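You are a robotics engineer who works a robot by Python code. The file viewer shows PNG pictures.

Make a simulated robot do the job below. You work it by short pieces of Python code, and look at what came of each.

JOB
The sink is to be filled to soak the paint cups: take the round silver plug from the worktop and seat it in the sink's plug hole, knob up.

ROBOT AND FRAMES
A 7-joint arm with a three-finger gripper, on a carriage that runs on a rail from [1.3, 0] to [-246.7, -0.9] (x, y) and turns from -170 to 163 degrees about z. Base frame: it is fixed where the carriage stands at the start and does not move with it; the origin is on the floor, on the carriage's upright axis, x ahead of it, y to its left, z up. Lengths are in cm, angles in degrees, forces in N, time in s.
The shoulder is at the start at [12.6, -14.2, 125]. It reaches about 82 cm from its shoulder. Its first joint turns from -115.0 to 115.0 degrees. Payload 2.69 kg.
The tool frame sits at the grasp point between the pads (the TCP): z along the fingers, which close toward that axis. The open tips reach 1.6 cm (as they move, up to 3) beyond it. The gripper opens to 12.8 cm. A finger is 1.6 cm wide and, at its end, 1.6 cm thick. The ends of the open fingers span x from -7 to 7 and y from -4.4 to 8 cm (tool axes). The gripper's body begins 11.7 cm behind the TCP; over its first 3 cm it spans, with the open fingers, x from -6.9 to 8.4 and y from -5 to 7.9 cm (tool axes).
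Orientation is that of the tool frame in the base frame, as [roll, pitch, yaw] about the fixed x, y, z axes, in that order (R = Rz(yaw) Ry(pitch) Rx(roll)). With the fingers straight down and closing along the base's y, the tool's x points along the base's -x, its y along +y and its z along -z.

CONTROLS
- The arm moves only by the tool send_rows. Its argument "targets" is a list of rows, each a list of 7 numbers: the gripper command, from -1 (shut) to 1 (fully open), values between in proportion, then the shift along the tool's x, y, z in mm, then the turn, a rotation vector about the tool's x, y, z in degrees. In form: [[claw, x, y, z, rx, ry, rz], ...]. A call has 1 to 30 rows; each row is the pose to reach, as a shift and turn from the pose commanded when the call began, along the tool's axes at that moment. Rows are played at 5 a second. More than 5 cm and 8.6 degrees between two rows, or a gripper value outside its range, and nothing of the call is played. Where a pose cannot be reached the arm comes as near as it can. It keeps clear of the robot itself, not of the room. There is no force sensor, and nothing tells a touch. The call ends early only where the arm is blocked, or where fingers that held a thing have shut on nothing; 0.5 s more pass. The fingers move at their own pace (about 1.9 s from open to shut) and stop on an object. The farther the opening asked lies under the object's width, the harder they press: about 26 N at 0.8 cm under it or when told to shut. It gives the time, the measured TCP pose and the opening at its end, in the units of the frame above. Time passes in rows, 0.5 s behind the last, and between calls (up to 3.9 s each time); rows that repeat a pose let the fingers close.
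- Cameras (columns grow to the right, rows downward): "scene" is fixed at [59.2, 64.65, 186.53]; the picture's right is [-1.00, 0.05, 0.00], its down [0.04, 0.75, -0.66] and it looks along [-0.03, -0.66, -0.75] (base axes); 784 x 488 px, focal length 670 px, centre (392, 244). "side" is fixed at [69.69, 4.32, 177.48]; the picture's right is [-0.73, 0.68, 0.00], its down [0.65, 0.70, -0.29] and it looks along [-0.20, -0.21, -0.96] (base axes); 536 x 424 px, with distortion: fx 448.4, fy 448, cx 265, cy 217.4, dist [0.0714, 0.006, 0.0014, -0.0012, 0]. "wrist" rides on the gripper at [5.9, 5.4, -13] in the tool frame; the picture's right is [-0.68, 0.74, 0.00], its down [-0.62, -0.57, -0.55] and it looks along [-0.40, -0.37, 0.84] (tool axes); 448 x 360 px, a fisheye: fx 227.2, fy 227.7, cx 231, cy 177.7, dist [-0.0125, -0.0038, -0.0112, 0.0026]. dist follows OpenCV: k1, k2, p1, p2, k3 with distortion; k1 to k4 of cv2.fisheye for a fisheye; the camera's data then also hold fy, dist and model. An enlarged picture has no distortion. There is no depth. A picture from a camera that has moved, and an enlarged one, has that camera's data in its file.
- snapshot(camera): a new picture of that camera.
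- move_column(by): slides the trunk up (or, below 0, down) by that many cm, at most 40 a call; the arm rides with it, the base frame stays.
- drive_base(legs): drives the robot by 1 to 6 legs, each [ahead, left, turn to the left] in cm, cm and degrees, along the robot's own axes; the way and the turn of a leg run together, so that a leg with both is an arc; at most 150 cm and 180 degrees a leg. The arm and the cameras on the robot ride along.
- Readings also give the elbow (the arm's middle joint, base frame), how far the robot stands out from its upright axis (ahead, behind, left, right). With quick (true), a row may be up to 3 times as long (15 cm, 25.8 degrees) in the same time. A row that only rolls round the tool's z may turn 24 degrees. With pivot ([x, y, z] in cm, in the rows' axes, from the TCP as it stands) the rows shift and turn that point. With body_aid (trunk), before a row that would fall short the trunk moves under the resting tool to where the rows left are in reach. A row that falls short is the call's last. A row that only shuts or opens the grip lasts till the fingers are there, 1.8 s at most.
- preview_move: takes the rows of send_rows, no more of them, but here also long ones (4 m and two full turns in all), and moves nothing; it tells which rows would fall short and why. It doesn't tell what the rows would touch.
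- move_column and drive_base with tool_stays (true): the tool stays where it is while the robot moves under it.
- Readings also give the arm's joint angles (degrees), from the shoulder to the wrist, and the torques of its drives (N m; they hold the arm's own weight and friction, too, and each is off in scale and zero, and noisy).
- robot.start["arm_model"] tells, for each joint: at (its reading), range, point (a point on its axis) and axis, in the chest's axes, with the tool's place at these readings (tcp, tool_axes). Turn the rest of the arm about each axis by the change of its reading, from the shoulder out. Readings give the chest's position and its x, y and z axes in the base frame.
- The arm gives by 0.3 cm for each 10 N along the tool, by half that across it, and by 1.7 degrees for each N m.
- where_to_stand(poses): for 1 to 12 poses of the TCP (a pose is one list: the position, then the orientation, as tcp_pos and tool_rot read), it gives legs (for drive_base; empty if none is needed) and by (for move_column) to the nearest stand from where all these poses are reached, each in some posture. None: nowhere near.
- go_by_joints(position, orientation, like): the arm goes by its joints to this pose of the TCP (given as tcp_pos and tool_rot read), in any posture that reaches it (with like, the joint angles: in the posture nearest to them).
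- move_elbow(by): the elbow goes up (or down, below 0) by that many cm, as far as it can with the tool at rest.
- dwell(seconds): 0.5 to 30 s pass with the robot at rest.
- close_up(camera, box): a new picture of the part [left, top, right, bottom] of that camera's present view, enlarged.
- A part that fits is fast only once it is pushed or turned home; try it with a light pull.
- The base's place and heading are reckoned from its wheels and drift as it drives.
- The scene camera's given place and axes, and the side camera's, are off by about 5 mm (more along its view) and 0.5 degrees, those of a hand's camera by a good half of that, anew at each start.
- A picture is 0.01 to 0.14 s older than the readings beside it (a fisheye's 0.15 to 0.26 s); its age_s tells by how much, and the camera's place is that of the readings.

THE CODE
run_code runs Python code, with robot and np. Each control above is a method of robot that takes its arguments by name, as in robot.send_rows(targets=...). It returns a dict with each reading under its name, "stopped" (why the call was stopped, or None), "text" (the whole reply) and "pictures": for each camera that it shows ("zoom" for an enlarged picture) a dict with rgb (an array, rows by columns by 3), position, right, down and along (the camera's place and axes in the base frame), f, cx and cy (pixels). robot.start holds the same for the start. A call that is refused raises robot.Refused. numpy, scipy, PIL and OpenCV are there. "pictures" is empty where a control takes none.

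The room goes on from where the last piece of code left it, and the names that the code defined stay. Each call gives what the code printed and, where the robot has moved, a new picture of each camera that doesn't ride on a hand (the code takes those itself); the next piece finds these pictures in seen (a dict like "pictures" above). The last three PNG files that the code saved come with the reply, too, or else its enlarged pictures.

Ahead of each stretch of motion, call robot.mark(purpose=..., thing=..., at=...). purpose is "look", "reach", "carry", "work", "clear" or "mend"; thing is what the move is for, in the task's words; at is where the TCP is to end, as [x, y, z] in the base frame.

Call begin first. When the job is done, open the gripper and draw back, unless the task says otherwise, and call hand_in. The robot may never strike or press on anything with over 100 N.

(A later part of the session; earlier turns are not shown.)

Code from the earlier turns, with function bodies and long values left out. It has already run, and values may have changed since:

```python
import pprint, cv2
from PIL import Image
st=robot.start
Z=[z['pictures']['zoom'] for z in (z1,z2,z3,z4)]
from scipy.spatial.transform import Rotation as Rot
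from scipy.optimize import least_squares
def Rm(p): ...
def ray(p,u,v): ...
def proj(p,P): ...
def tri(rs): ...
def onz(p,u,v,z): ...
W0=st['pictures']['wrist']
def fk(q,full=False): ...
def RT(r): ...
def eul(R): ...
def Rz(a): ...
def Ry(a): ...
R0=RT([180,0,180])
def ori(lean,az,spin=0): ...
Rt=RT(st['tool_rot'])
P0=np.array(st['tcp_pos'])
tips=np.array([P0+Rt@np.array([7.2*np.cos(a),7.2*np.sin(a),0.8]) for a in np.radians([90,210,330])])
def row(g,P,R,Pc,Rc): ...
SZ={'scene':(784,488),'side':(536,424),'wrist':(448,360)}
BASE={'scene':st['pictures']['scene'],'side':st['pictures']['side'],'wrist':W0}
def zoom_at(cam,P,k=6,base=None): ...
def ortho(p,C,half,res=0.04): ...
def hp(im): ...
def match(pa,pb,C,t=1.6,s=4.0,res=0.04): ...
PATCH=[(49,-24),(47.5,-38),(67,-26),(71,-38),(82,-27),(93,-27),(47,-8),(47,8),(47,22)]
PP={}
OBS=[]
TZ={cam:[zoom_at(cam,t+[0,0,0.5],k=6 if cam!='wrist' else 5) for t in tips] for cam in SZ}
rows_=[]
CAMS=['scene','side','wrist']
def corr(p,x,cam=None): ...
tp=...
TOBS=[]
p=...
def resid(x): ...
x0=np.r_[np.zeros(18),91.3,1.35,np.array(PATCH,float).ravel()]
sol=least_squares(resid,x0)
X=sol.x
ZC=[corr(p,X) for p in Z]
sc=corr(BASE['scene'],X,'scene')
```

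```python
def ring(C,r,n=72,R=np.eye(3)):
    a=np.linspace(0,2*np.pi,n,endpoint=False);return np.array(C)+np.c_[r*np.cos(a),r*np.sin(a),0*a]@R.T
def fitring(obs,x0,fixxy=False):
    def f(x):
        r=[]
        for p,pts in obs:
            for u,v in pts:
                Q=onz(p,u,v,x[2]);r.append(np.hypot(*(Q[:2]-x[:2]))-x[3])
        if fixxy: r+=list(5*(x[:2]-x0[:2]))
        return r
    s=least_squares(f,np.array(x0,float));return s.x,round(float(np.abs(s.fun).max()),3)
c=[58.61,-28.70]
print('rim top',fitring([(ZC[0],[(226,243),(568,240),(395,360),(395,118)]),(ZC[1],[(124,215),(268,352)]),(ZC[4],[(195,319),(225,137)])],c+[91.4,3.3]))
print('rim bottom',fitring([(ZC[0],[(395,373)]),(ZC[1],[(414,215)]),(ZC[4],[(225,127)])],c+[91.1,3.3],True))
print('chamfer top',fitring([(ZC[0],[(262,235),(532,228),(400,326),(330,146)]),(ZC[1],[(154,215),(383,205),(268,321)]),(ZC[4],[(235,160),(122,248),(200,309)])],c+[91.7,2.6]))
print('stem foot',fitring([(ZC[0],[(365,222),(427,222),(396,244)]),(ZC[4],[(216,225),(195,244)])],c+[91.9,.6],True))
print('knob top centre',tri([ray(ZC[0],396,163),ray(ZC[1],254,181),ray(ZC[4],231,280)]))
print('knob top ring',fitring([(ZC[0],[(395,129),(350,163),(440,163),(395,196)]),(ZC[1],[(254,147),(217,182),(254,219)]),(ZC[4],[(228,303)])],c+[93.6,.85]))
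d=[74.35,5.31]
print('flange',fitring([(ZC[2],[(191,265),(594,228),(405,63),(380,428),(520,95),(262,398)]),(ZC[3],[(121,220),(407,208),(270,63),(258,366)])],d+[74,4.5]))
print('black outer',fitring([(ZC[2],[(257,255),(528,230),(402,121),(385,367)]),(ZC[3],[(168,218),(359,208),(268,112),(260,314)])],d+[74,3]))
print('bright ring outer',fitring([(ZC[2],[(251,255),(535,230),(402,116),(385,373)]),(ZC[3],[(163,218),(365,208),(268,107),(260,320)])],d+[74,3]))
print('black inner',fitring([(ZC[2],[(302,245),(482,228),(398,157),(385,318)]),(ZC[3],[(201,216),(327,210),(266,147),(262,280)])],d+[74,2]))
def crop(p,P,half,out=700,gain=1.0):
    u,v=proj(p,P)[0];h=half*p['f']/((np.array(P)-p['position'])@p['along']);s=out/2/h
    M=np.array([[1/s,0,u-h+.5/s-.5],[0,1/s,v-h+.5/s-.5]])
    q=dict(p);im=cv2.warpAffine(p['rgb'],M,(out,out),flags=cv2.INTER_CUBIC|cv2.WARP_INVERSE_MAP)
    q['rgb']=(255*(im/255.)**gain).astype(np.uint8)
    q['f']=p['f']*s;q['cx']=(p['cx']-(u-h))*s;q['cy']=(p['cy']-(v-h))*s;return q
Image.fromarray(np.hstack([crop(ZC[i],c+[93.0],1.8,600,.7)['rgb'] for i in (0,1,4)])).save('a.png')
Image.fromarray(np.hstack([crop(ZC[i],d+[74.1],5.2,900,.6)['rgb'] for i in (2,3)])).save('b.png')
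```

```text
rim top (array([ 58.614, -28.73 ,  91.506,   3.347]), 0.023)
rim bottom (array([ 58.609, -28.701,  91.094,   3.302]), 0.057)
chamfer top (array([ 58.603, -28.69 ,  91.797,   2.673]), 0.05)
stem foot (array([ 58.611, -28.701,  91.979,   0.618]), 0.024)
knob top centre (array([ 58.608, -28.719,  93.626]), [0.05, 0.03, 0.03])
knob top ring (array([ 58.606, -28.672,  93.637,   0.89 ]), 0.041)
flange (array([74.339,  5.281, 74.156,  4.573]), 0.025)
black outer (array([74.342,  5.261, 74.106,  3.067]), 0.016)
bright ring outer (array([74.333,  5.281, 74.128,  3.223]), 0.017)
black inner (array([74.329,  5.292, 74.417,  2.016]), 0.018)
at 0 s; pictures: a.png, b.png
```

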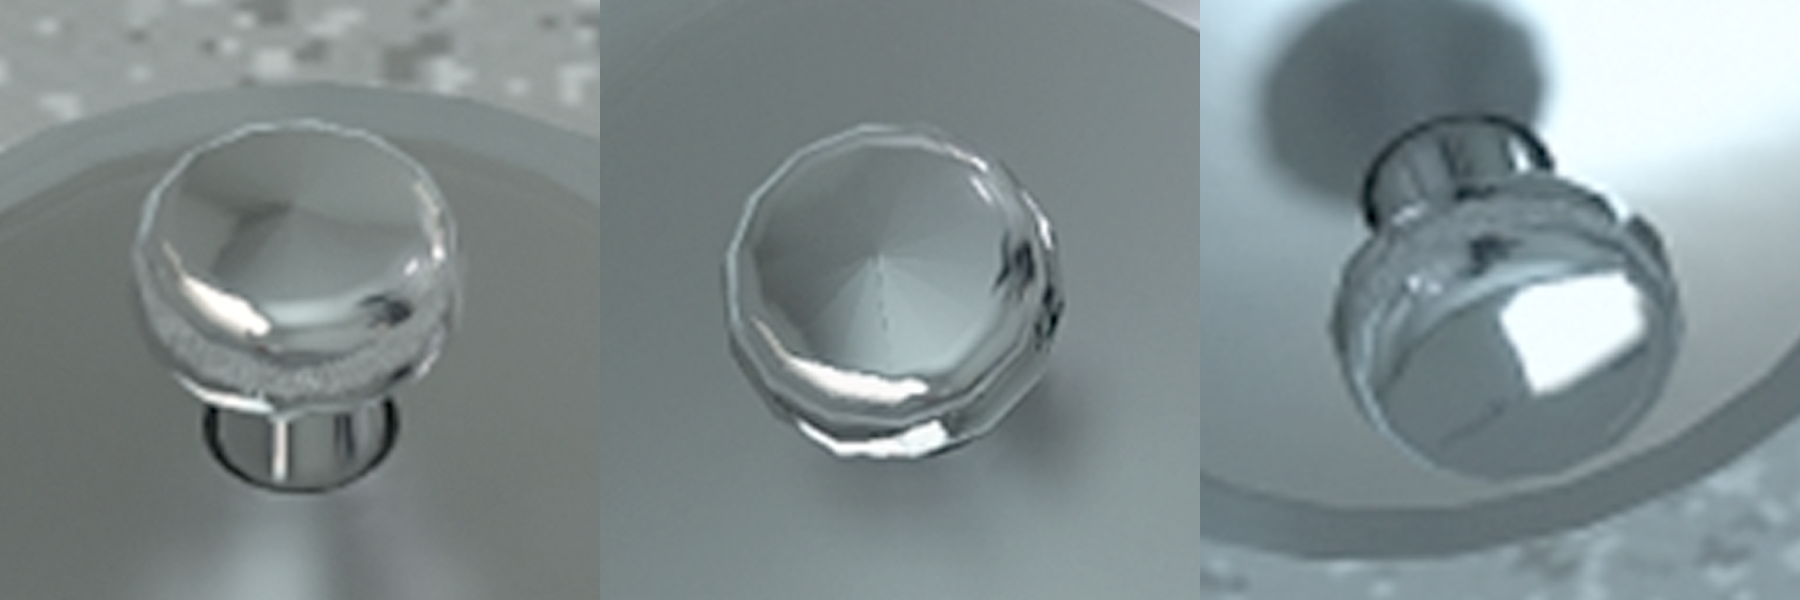

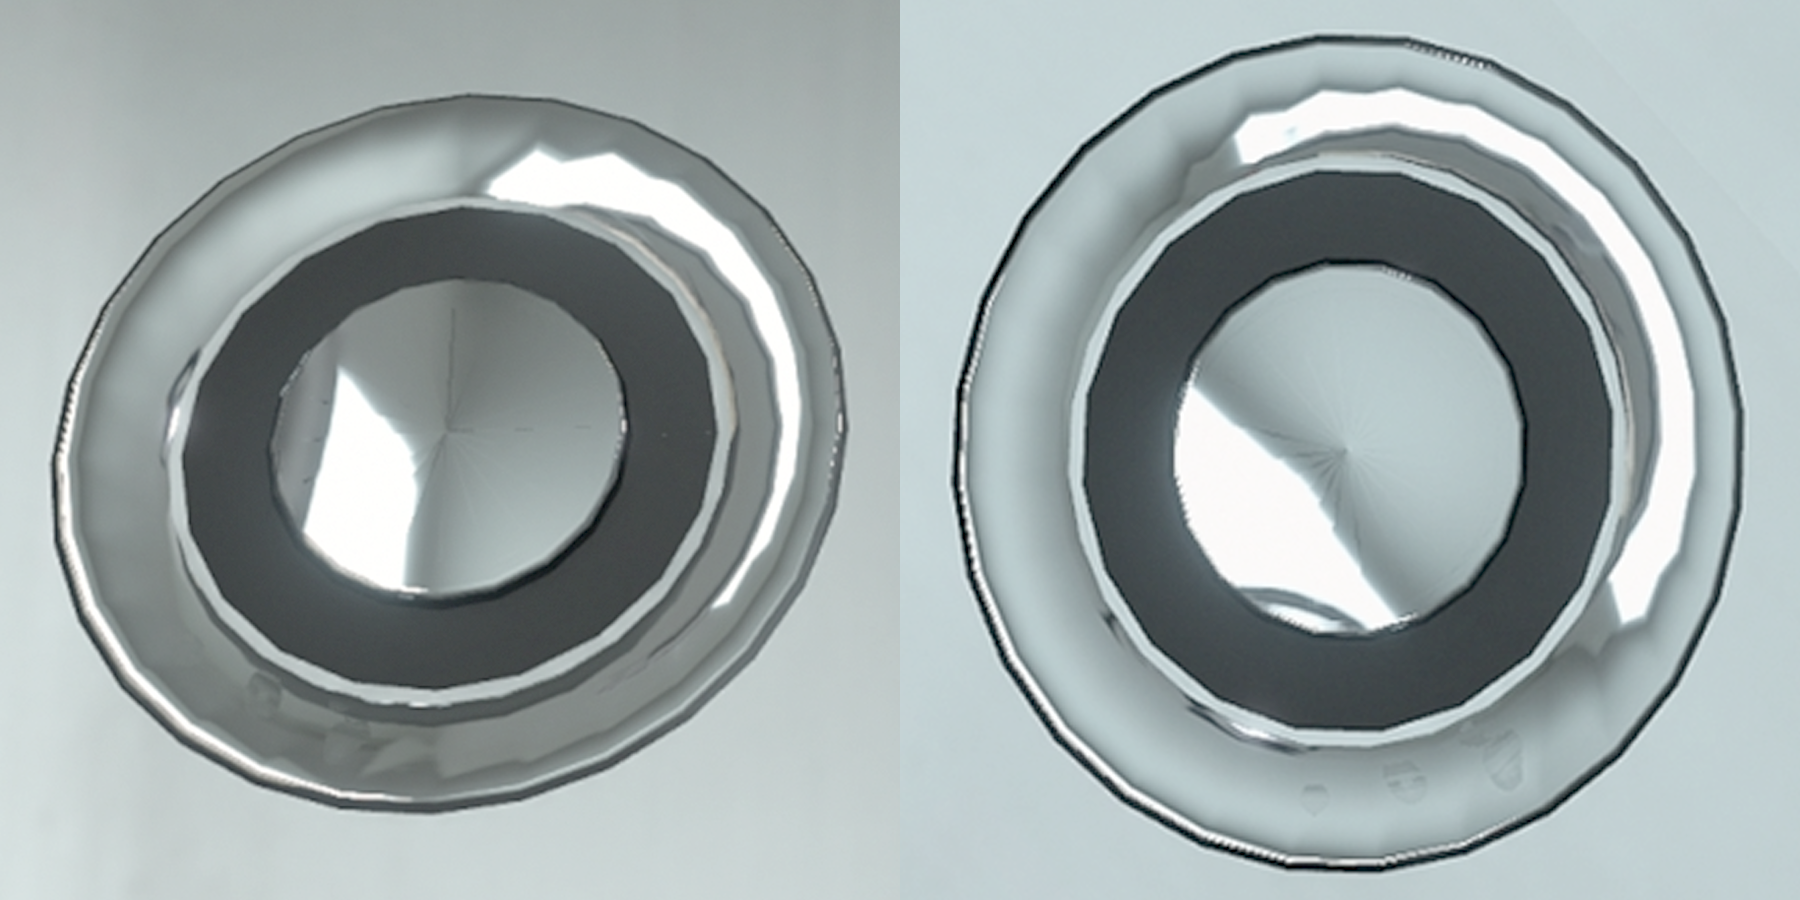

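```python
from scipy.spatial.transform import Slerp
PLUG=np.array([58.61,-28.70,91.09]);DRAIN=np.array([74.34,5.28,74.08])
CMD={'P':P0.copy(),'R':R0.copy(),'g':1.0}
def gcmd(gap): return -1+2*gap/12.8
def ease(n):
    t=np.arange(1,n+1)/n;return t*t*(3-2*t)
def line(P,R=None,g=None,n=8):
    R=CMD['R'] if R is None else R;g=CMD['g'] if g is None else g
    sl=Slerp([0,1],Rot.from_matrix([CMD['R'],R]))
    return [(CMD['g']+(g-CMD['g'])*(i+1)/n,CMD['P']+(np.array(P)-CMD['P'])*s,sl(min(s,1)).as_matrix()) for i,s in enumerate(ease(n))]
def rows_of(path): return [row(g,P,R,CMD['P'],CMD['R']) for g,P,R in path]
LOG=[]
def play(path,**k):
    r=robot.send_rows(targets=rows_of(path),**k)
    CMD['g'],CMD['P'],CMD['R']=path[-1][0],np.array(path[-1][1]),path[-1][2]
    LOG.append(r);print(r['text']);print('stopped',r['stopped'],'cmd',CMD['P'],eul(CMD['R']));return r
RG=ori(4,4,-4);ZG=RG[:,2]
KNOB=PLUG+[0,0,2.15]
GRASP=KNOB-ZG*2.0
HOVER=GRASP-ZG*3.9
print(GRASP,HOVER)
path=line(HOVER+[0,0,17],RG,gcmd(4.2),n=9)
print(robot.preview_move(targets=rows_of(path))['text'])
robot.mark(purpose='reach',thing='the round silver plug',at=list(map(float,GRASP)))
r=play(path)
print(r['pictures'].keys())
def grab(r,pts={}):
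    w=robot.snapshot(camera='wrist')['pictures']['wrist'];w['cam']='wrist'
    S={'r':r,'w':w,'cmd':(CMD['P'].copy(),CMD['R'].copy())}
    for n,(P,k) in pts.items():
        S[n]={cam:zoom_at(cam,P,k=k if cam=='wrist' else 6,base=w if cam=='wrist' else None) for cam in SZ}
    return S
S1=grab(r,{'tips':(CMD['P']+ZG*2,2.5)})
Image.fromarray(S1['tips']['scene']['rgb']).save('a.png');Image.fromarray(S1['tips']['wrist']['rgb']).save('b.png');Image.fromarray(S1['w']['rgb']).save('c.png')
```

```text
[ 58.471 -28.71   95.235] [ 58.199 -28.729  99.126]
every row is in reach
clock: 2.3
tcp_pos: [58.13, -28.9, 116.17]
tool_rot: [179.5, 3.7, 179.8]
finger_gap: 4.16
joint angles: [46.9, -22.8, 37.3, 70.4, -21.4, 81.9, -48.0]
joint torques: [0.42, -0.64, -13.51, -5.79, 0.15, -0.12, 0.11]
elbow: [35.57, -19.8, 147.93]
joints allow a turn about the tool's z of: [230.0, -120.0]
trunk travel left (down, up): [-88.7, 10.3]
robot x, y, heading: [-0.19, -0.25, 0.2]
stands out: [64.3, 267.7, 23.3, 35.0]
chest position: [0.02, 0.06, 127.19]
chest axes: [[1.0, 0.0, 0.0002], [0.0, 1.0, -0.0001], [-0.0002, 0.0001, 1.0]]
stopped None cmd [ 58.199 -28.729 116.126] [179.721   3.99  179.99 ]
dict_keys([])
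at 2 s; pictures: scene, side, a.png, b.png, c.png
```

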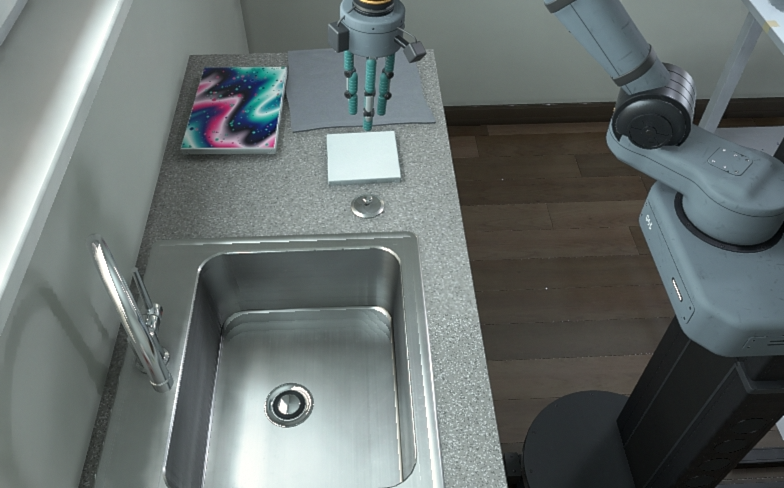

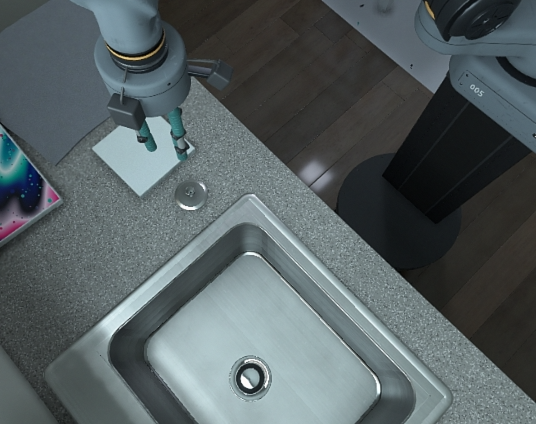

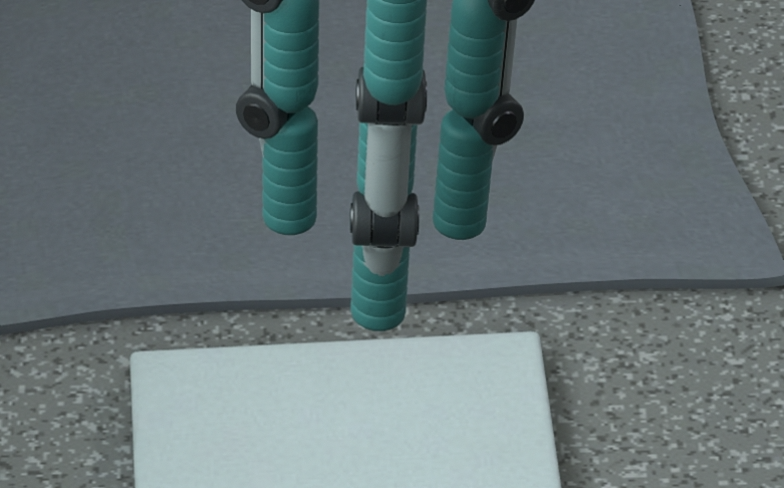

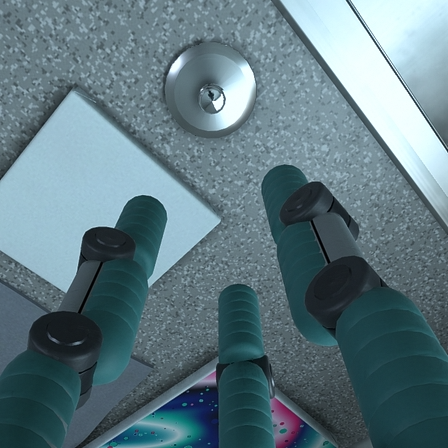

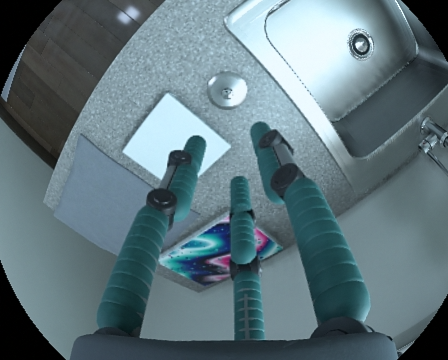

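```python
ZT=X[18]
def wrist_fix(S,verbose=True):
    """pose of the hand camera in the calibrated frame, from the worktop speckle"""
    obs=[]
    for i,c in enumerate(PATCH):
        C=np.array([c[0],c[1],ZT])
        if (C-S['w']['position'])@S['w']['along']<0.4*np.linalg.norm(C-S['w']['position']): continue
        try: p=zoom_at('wrist',C,k=4,base=S['w'])
        except Exception as e: continue
        if p is None: continue
        q=corr(p,X);Q,sc=match(corr(PP[i]['side'],X),q,C,s=3)
        if verbose: print(c,None if Q is None else Q-C,round(sc,2))
        if sc>0.6: obs.append((C,p,proj(q,Q)[0]))
    def f(y):
        x=X.copy();x[12:18]=y
        return np.concatenate([(onz(corr(p,x),*uv,ZT)-C)[:2]/0.012 for C,p,uv in obs]+[(y-X[12:18])/0.3])
    s=least_squares(f,X[12:18]);x=X.copy();x[12:18]=s.x;S['x']=x;S['obs']=obs
    print('n',len(obs),'change',s.x-X[12:18],'cost',s.cost);return x
w0=corr(W0,X,'wrist');CT_R=Rm(w0)@Rt;CT_P=Rm(w0)@(P0-w0['position'])
def tcp_from(S):
    w=corr(S['w'],S['x']);return w['position']+Rm(w).T@CT_P,Rm(w).T@CT_R
x1=wrist_fix(S1);P1,R1=tcp_from(S1);print(P1,eul(R1))
a=corr(S1['tips']['scene'],X);b=corr(S1['tips']['wrist'],x1)
T=[]
for ua,ub in (((378.5,310),(284.5,184)),((289,215),(238,297)),((461,220),(146,212))):
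    t,e=tri([ray(a,*ua),ray(b,*ub)]);T.append(t);print(t,e,R1.T@(t-P1))
print(R1.T@(np.mean(T,0)-P1))
pd=zoom_at('wrist',DRAIN,k=7,base=S1['w']);pp=zoom_at('wrist',PLUG+[0,0,1],k=7,base=S1['w']);S1['pd']=pd
def draw(q,rings,col=(255,0,0)):
    im=np.ascontiguousarray(q['rgb']).copy()
    for pts in rings:
        for uv in proj(q,pts): cv2.circle(im,tuple(int((x-.5)*16) for x in uv),14,col,-1,cv2.LINE_AA,4)
    return im
def plugrings(B,R=np.eye(3)): return [ring(B+R[:,2]*h,r,n,R) for h,r,n in ((0.42,3.35,48),(0.71,2.67,36),(0.89,.62,12),(2.55,.89,18))]
DR=[ring(DRAIN+[0,0,.07],4.573),ring(DRAIN+[0,0,.03],3.067,48)]
Image.fromarray(np.hstack([draw(crop(corr(pd,x1),DRAIN,5.5,800,.7),DR),draw(crop(corr(pp,x1),PLUG+[0,0,1],4,800,.7),plugrings(PLUG))])).save('a.png')
```

```text
(49, -24) [ 0.108 -0.178  0.   ] 0.98
(47.5, -38) [ 0.097 -0.201  0.   ] 0.98
(67, -26) [ 0.146 -0.189  0.   ] 0.9
(71, -38) [ 0.162 -0.231  0.   ] 0.97
(82, -27) [ 0.219 -0.201  0.   ] 0.83
(93, -27) [ 0.301 -0.222  0.   ] 0.79
n 6 change [ 0.1   -0.1   -0.011 -0.171  0.044  0.055] cost 0.8201551742139203
[ 58.066 -28.839 116.082] [179.406   3.467 179.809]
[ 58.169 -25.865 113.44 ] [0.04, 0.04] [0.067 2.947 2.674]
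[ 60.652 -30.201 113.505] [0.09, 0.09] [-2.43  -1.382  2.715]
[ 55.634 -30.065 113.332] [0.05, 0.05] [ 2.59  -1.262  2.586]
[0.076 0.101 2.658]
at 2 s; pictures: a.png
```

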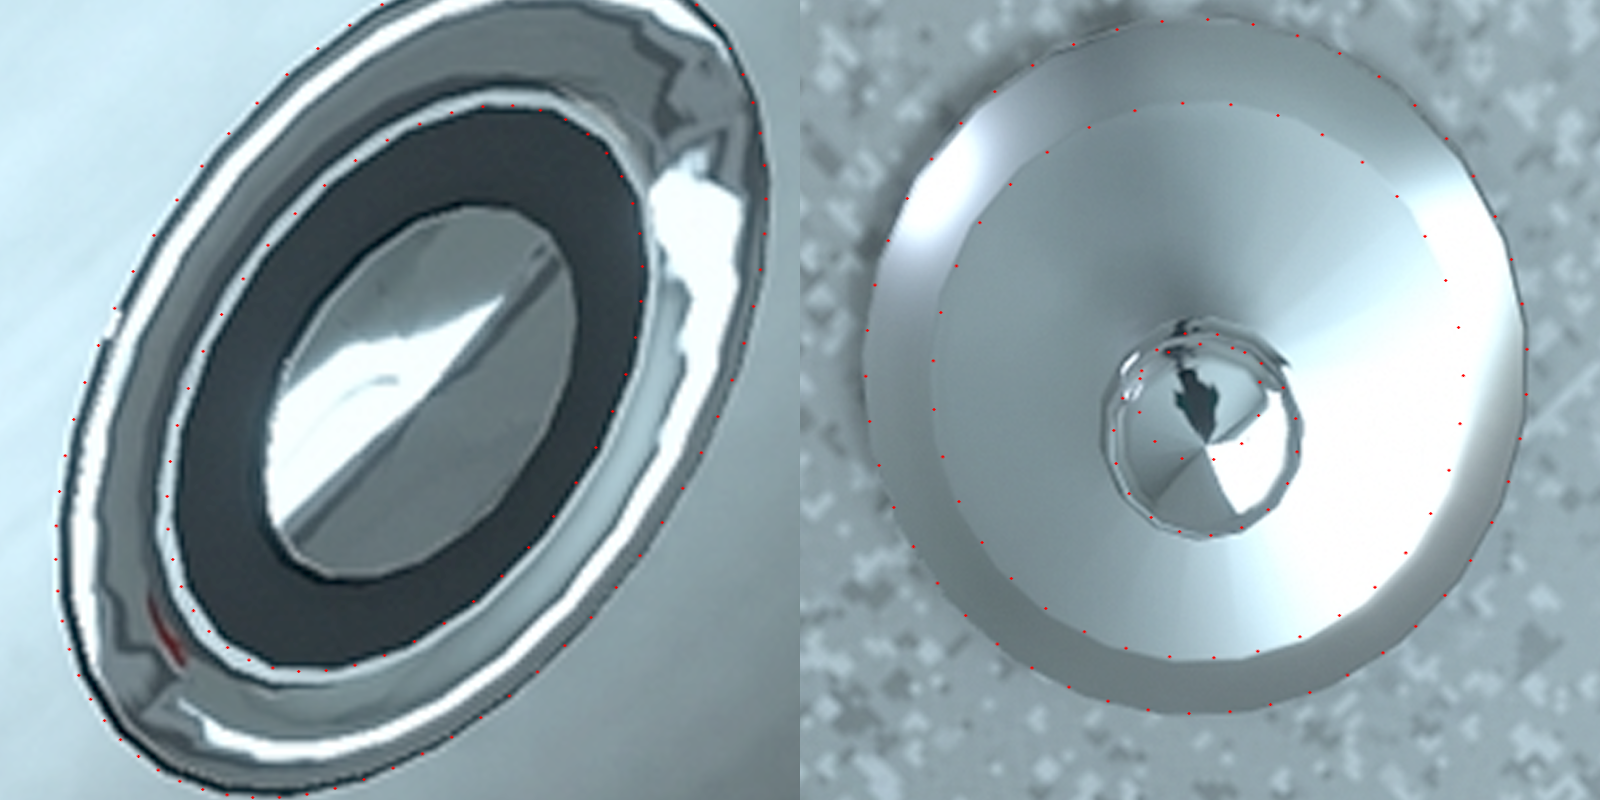

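```python
robot.mark(purpose='reach',thing='the round silver plug',at=list(map(float,GRASP)))
r=robot.move_column(by=-17);print(r['text']);CMD['P']=CMD['P']+[0,0,-17];LOG.append(r)
S2=grab(r,{'tips':(PLUG+[0,0,3],2.5)})
x2=wrist_fix(S2);P2,R2=tcp_from(S2);print(P2,eul(R2),CMD['P'])
def tiprings(P,R,gap,zt=2.66,off=(0.07,0.08)):
    return [ring(P+R@np.array([(gap/2+.8)*np.cos(a)+off[0],(gap/2+.8)*np.sin(a)+off[1],zt]),.79,20,R) for a in np.radians([90,210,330])]
def show(S,key,C,rings,half=5,name='a.png',out=650):
    Image.fromarray(np.hstack([draw(crop(corr(S[key][cam],S.get('x',X)),C,half,out,.8),rings) for cam in SZ if S[key][cam] is not None])).save(name)
show(S2,'tips',PLUG+[0,0,3],plugrings(PLUG)+tiprings(P2,R2,r['finger_gap']),6)
print('tip centre',P2+R2@np.array([.07,.08,2.9]))
```

```text
clock: 5.0
tcp_pos: [58.15, -28.8, 99.23]
tool_rot: [179.5, 3.8, 179.8]
finger_gap: 4.16
joint angles: [48.2, -24.6, 37.3, 70.3, -21.4, 81.8, -47.5]
joint torques: [0.5, -0.36, -13.87, -5.65, 0.16, -0.16, 0.07]
elbow: [34.98, -19.56, 130.64]
trunk travel left (down, up): [-71.7, 27.3]
robot x, y, heading: [-0.19, -0.25, 0.2]
stands out: [64.3, 267.7, 23.3, 35.0]
chest position: [-0.03, 0.07, 110.09]
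chest axes: [[1.0, 0.0, 0.0001], [0.0, 1.0, 0.0], [-0.0001, 0.0, 1.0]]
(49, -24) [-0.12  -0.062  0.   ] 0.98
(47.5, -38) [-0.133 -0.019  0.   ] 0.97
(67, -26) [-0.189 -0.087  0.   ] 0.4
(71, -38) [-0.233 -0.067  0.   ] 0.22
(82, -27) [-0.282 -0.115  0.   ] 0.4
(93, -27) [-0.371 -0.129  0.   ] 0.9
n 3 change [ 0.123  0.043 -0.037  0.071 -0.094  0.071] cost 0.3555859552754835
[ 58.054 -28.791  99.175] [179.694   3.895 179.886] [ 58.199 -28.729  99.126]
tip centre [ 58.181 -28.696  96.277]
at 5 s; pictures: scene, side, a.png
```

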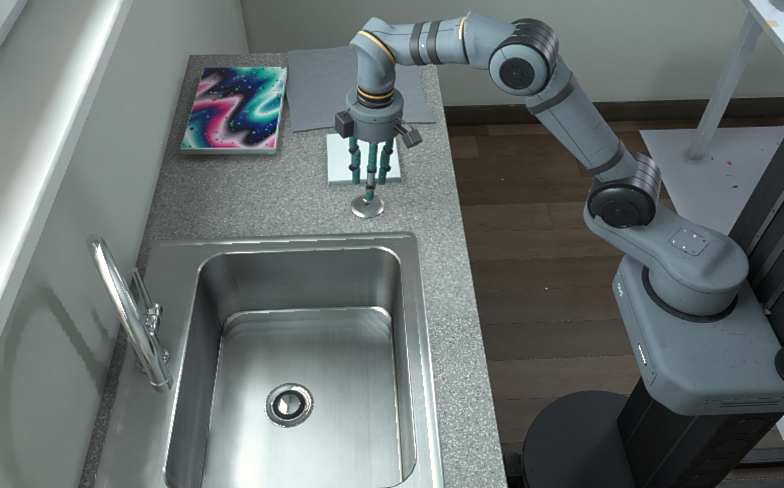

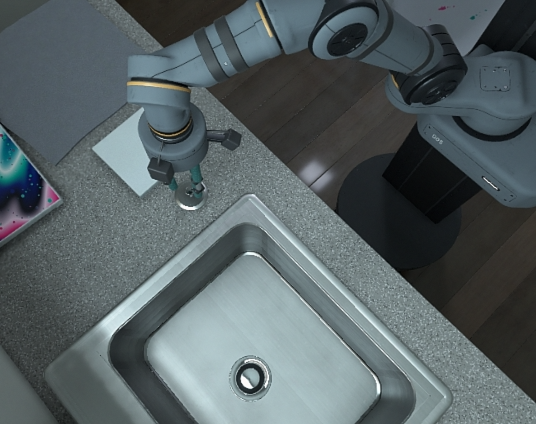

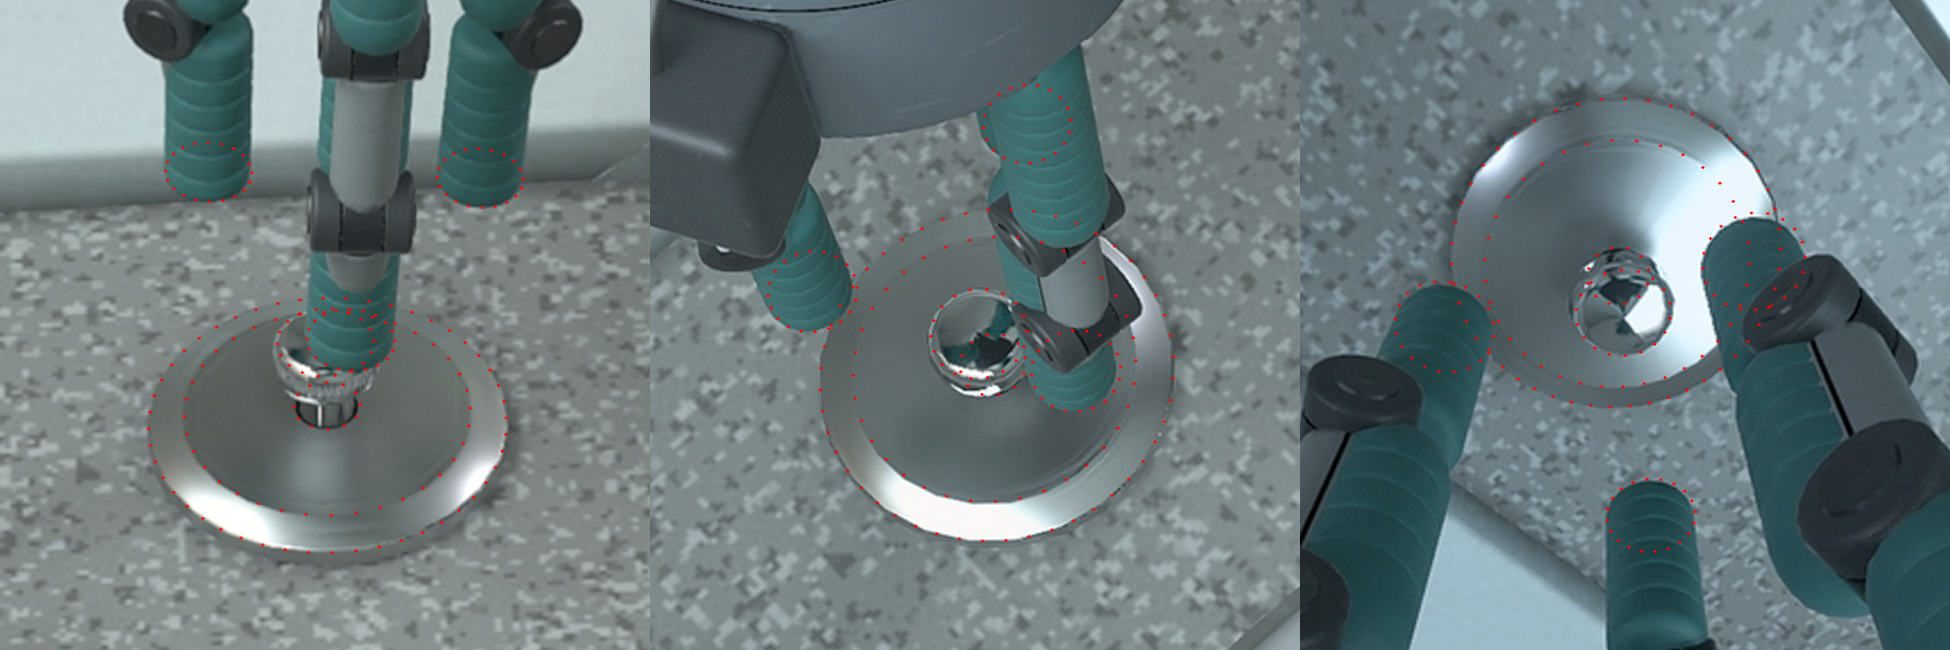

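```python
tgt=CMD['P']+np.array([58.68,-28.70,92.31])-(P2+R2@np.array([.07,.08,2.9]))
robot.mark(purpose='reach',thing='the round silver plug',at=list(map(float,tgt)))
path=line(tgt,n=5)+[(-1.0,tgt,RG)]
r=play(path)
S3=grab(r,{'tips':(PLUG+[0,0,2],3.3)})
x3=wrist_fix(S3);P3,R3=tcp_from(S3);print(P3,eul(R3),CMD['P'])
show(S3,'tips',PLUG+[0,0,1.5],plugrings(PLUG)+tiprings(P3,R3,r['finger_gap']),4.5)
```

```text
clock: 7.2
tcp_pos: [58.75, -28.77, 94.97]
tool_rot: [179.5, 3.9, 179.9]
finger_gap: 2.06
joint angles: [49.0, -26.0, 40.3, 74.6, -17.9, 72.4, -44.0]
joint torques: [-0.31, -0.04, -14.17, -6.1, -0.02, -0.06, -0.02]
elbow: [35.84, -20.2, 129.62]
joints allow a turn about the tool's z of: [230.0, -130.0]
trunk travel left (down, up): [-71.7, 27.3]
robot x, y, heading: [-0.19, -0.25, 0.2]
stands out: [64.7, 267.7, 23.3, 34.9]
chest position: [-0.01, 0.08, 110.09]
chest axes: [[1.0, 0.0, 0.0], [0.0, 1.0, -0.0001], [0.0, 0.0001, 1.0]]
stopped None cmd [ 58.698 -28.733  95.158] [179.721   3.99  179.99 ]
(49, -24) [ 0.145 -0.06   0.   ] 0.97
(47.5, -38) [ 0.157 -0.007  0.   ] 0.99
(67, -26) [ 0.055 -0.043  0.   ] 0.94
(71, -38) [-0.082 -0.761  0.   ] 0.14
(82, -27) [-0.044 -0.045  0.   ] 0.98
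(93, -27) [-0.114 -0.05   0.   ] 0.95
n 5 change [-0.064 -0.056 -0.153 -0.033 -0.064 -0.04 ] cost 0.7819109564818381
[ 58.476 -28.721  95.138] [179.6     4.032 179.865] [ 58.698 -28.733  95.158]
at 7 s; pictures: scene, side, a.png
```

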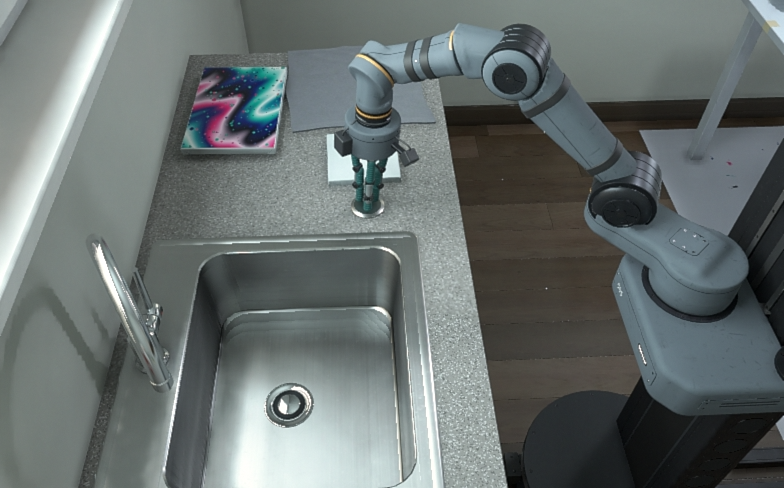

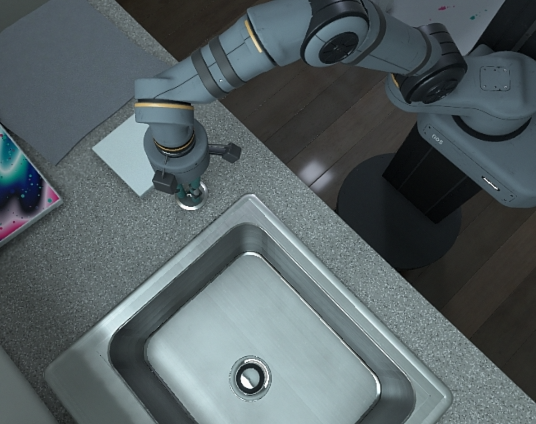

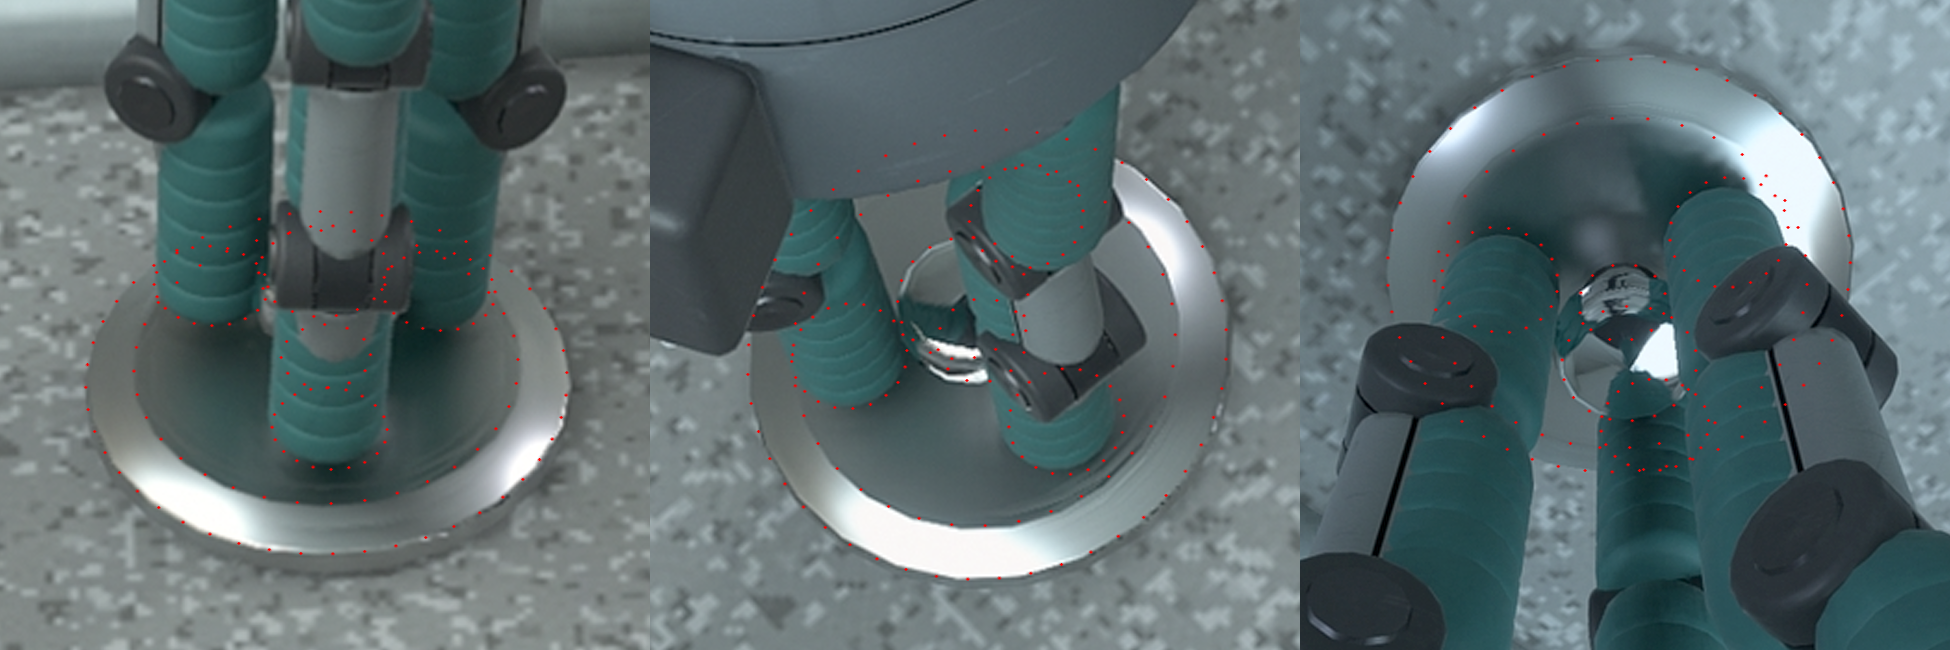

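```python
from math import comb
OFF=CMD['P']-PLUG;SEAT=DRAIN+OFF;print(OFF,SEAT)
def bez(C,n):
    C=np.array(C,float);m=len(C)-1;t=np.linspace(0,1,600)
    B=sum(comb(m,i)*np.outer((1-t)**(m-i)*t**i,C[i]) for i in range(m+1))
    s=np.r_[0,np.cumsum(np.linalg.norm(np.diff(B,axis=0),axis=1))]
    return np.array([np.interp(ease(n)*s[-1],s,B[:,k]) for k in range(3)]).T
A=CMD['P'];H=SEAT+[0,0,2.8]
pts=bez([A,A+[0,0,10],[60,-25,106],[72,3,103],H+[0,0,12],H],24)
print(pts)
carry=[(-1.0,p,RG) for p in pts]
print(robot.preview_move(targets=rows_of(carry+[(-1.0,SEAT,RG),(-1.0,SEAT+[0.5,0,-0.6],RG)]))['text'])
```

```text
[ 0.088 -0.033  4.068] [74.428  5.247 78.148]
[[ 58.699 -28.732  95.435]
 [ 58.706 -28.712  96.233]
 [ 58.745 -28.608  97.502]
 [ 58.889 -28.238  99.152]
 [ 59.291 -27.236 100.912]
 [ 60.051 -25.396 102.245]
 [ 61.059 -23.004 102.95 ]
 [ 62.212 -20.318 103.168]
 [ 63.457 -17.458 103.02 ]
 [ 64.765 -14.5   102.567]
 [ 66.108 -11.507 101.837]
 [ 67.46   -8.543 100.839]
 [ 68.793  -5.675  99.568]
 [ 70.071  -2.984  98.015]
 [ 71.252  -0.562  96.173]
 [ 72.284   1.485  94.055]
 [ 73.115   3.061  91.729]
 [ 73.711   4.132  89.331]
 [ 74.087   4.759  87.034]
 [ 74.292   5.07   84.989]
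 [ 74.386   5.198  83.296]
 [ 74.42    5.238  82.024]
 [ 74.428   5.246  81.225]
 [ 74.428   5.247  80.948]]
every row is in reach
at 7 s; pictures: scene, side
```

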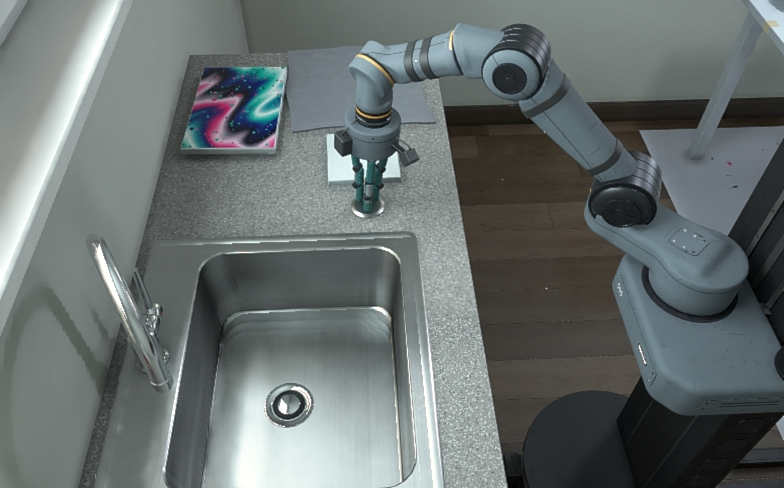

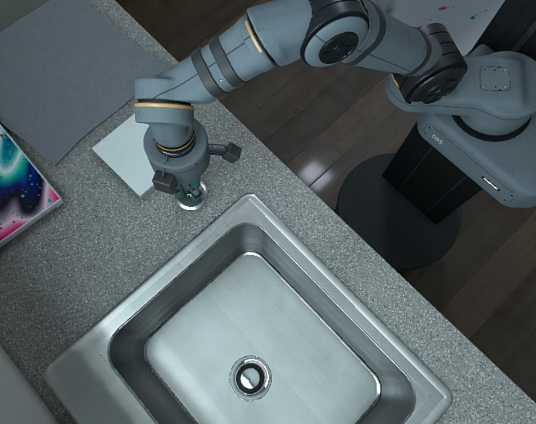

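```python
robot.mark(purpose='carry',thing='the round silver plug',at=list(map(float,SEAT)))
r=play(carry)
S4=grab(r,{'tips':(DRAIN+[0,0,3.5],3.0)})
B4=CMD['P']-OFF
show(S4,'tips',DRAIN+[0,0,2.5],plugrings(B4)+DR,6)
Image.fromarray(S4['w']['rgb']).resize((896,720),Image.LANCZOS).save('b.png')
```

```text
clock: 12.4
tcp_pos: [74.41, 5.11, 80.81]
tool_rot: [179.6, 3.9, 180.0]
finger_gap: 2.06
joint angles: [11.4, -20.3, 75.0, 36.6, -21.5, 75.9, -12.2]
joint torques: [0.58, -0.7, -18.24, -5.85, 0.07, -0.2, 0.07]
elbow: [49.81, 1.5, 114.24]
joints allow a turn about the tool's z of: [190.0, -160.0]
trunk travel left (down, up): [-71.7, 27.3]
robot x, y, heading: [-0.19, -0.25, 0.2]
stands out: [80.4, 267.7, 23.2, 21.8]
chest position: [-0.01, 0.07, 110.09]
chest axes: [[1.0, 0.0, 0.0], [0.0, 1.0, 0.0], [0.0, 0.0, 1.0]]
stopped None cmd [74.428  5.247 80.948] [179.721   3.99  179.99 ]
at 12 s; pictures: scene, side, a.png, b.png
```

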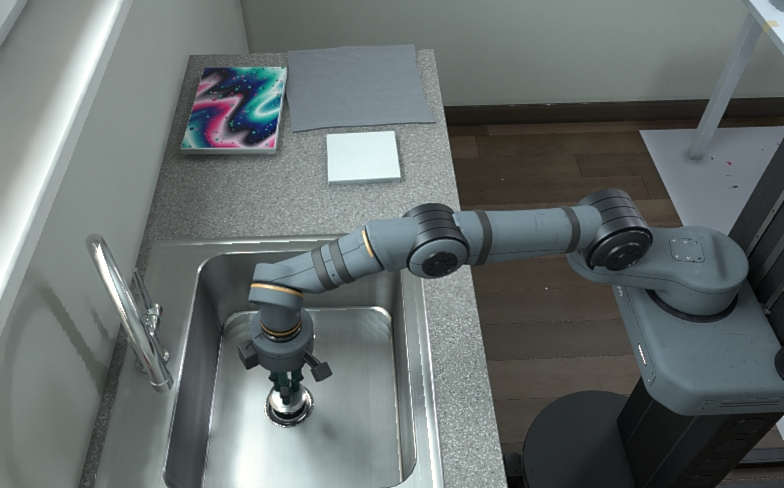

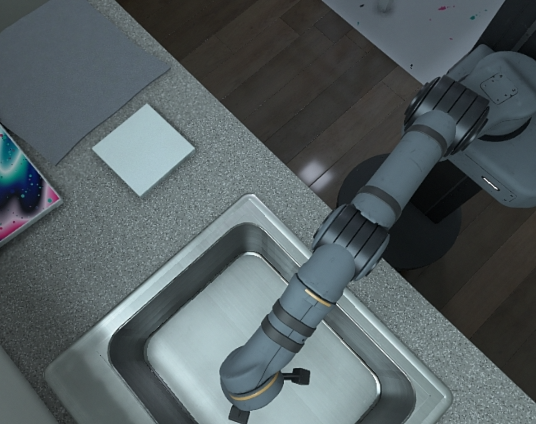

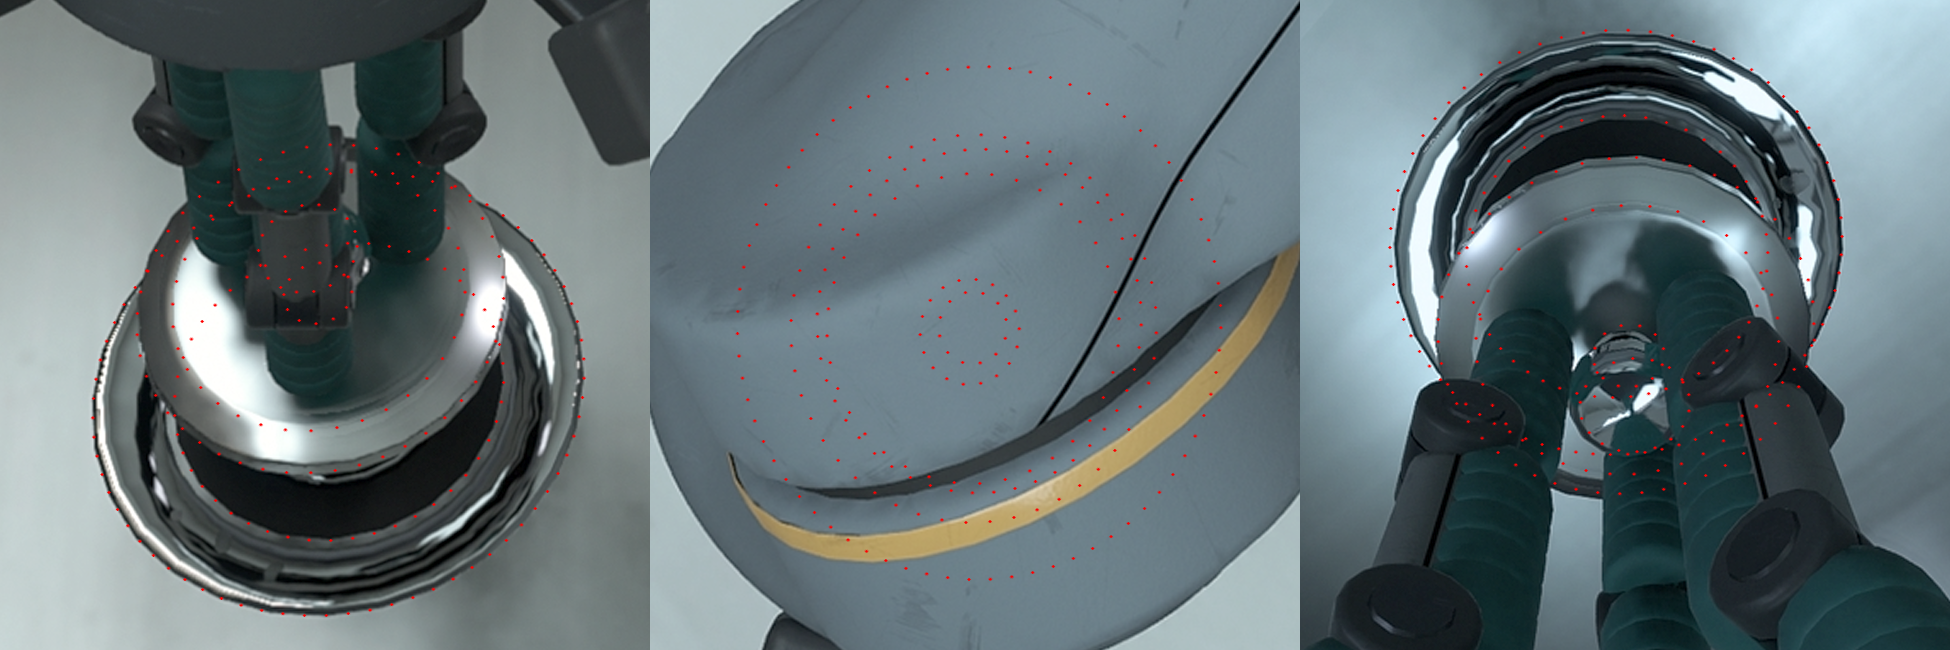

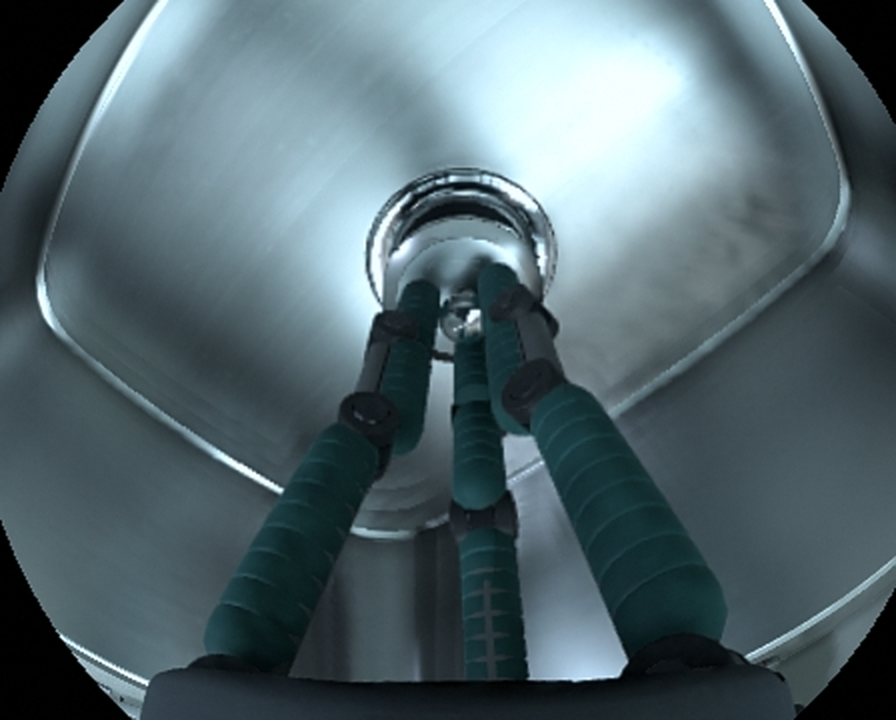

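```python
qa=crop(corr(S4['tips']['scene'],X),DRAIN+[0,0,1.5],5.2,1000,.7)
pw=zoom_at('wrist',DRAIN+[0,0,1.0],k=4,base=S4['w'])
qb=crop(corr(pw,X),DRAIN+[0,0,1.0],4.9,1000,.7)
Image.fromarray(draw(qa,plugrings(B4)[:2]+DR)).save('a.png');Image.fromarray(draw(qb,plugrings(B4)+DR)).save('b.png')
# same view relative to the hand before and after the lift
def relview(S,key):
    p=dict(S[key]['wrist']);p['position']=np.zeros(3);p['right'],p['down'],p['along']=np.eye(3)
    w=S3['w'];return crop(p,Rm(w)@(PLUG+[0,0,1]-w['position']),4.2,800,.7)['rgb']
Image.fromarray(np.hstack([relview(S3,'tips'),relview(S4,'tips')])).save('c.png')
```

```text
at 12 s; pictures: a.png, b.png, c.png
```

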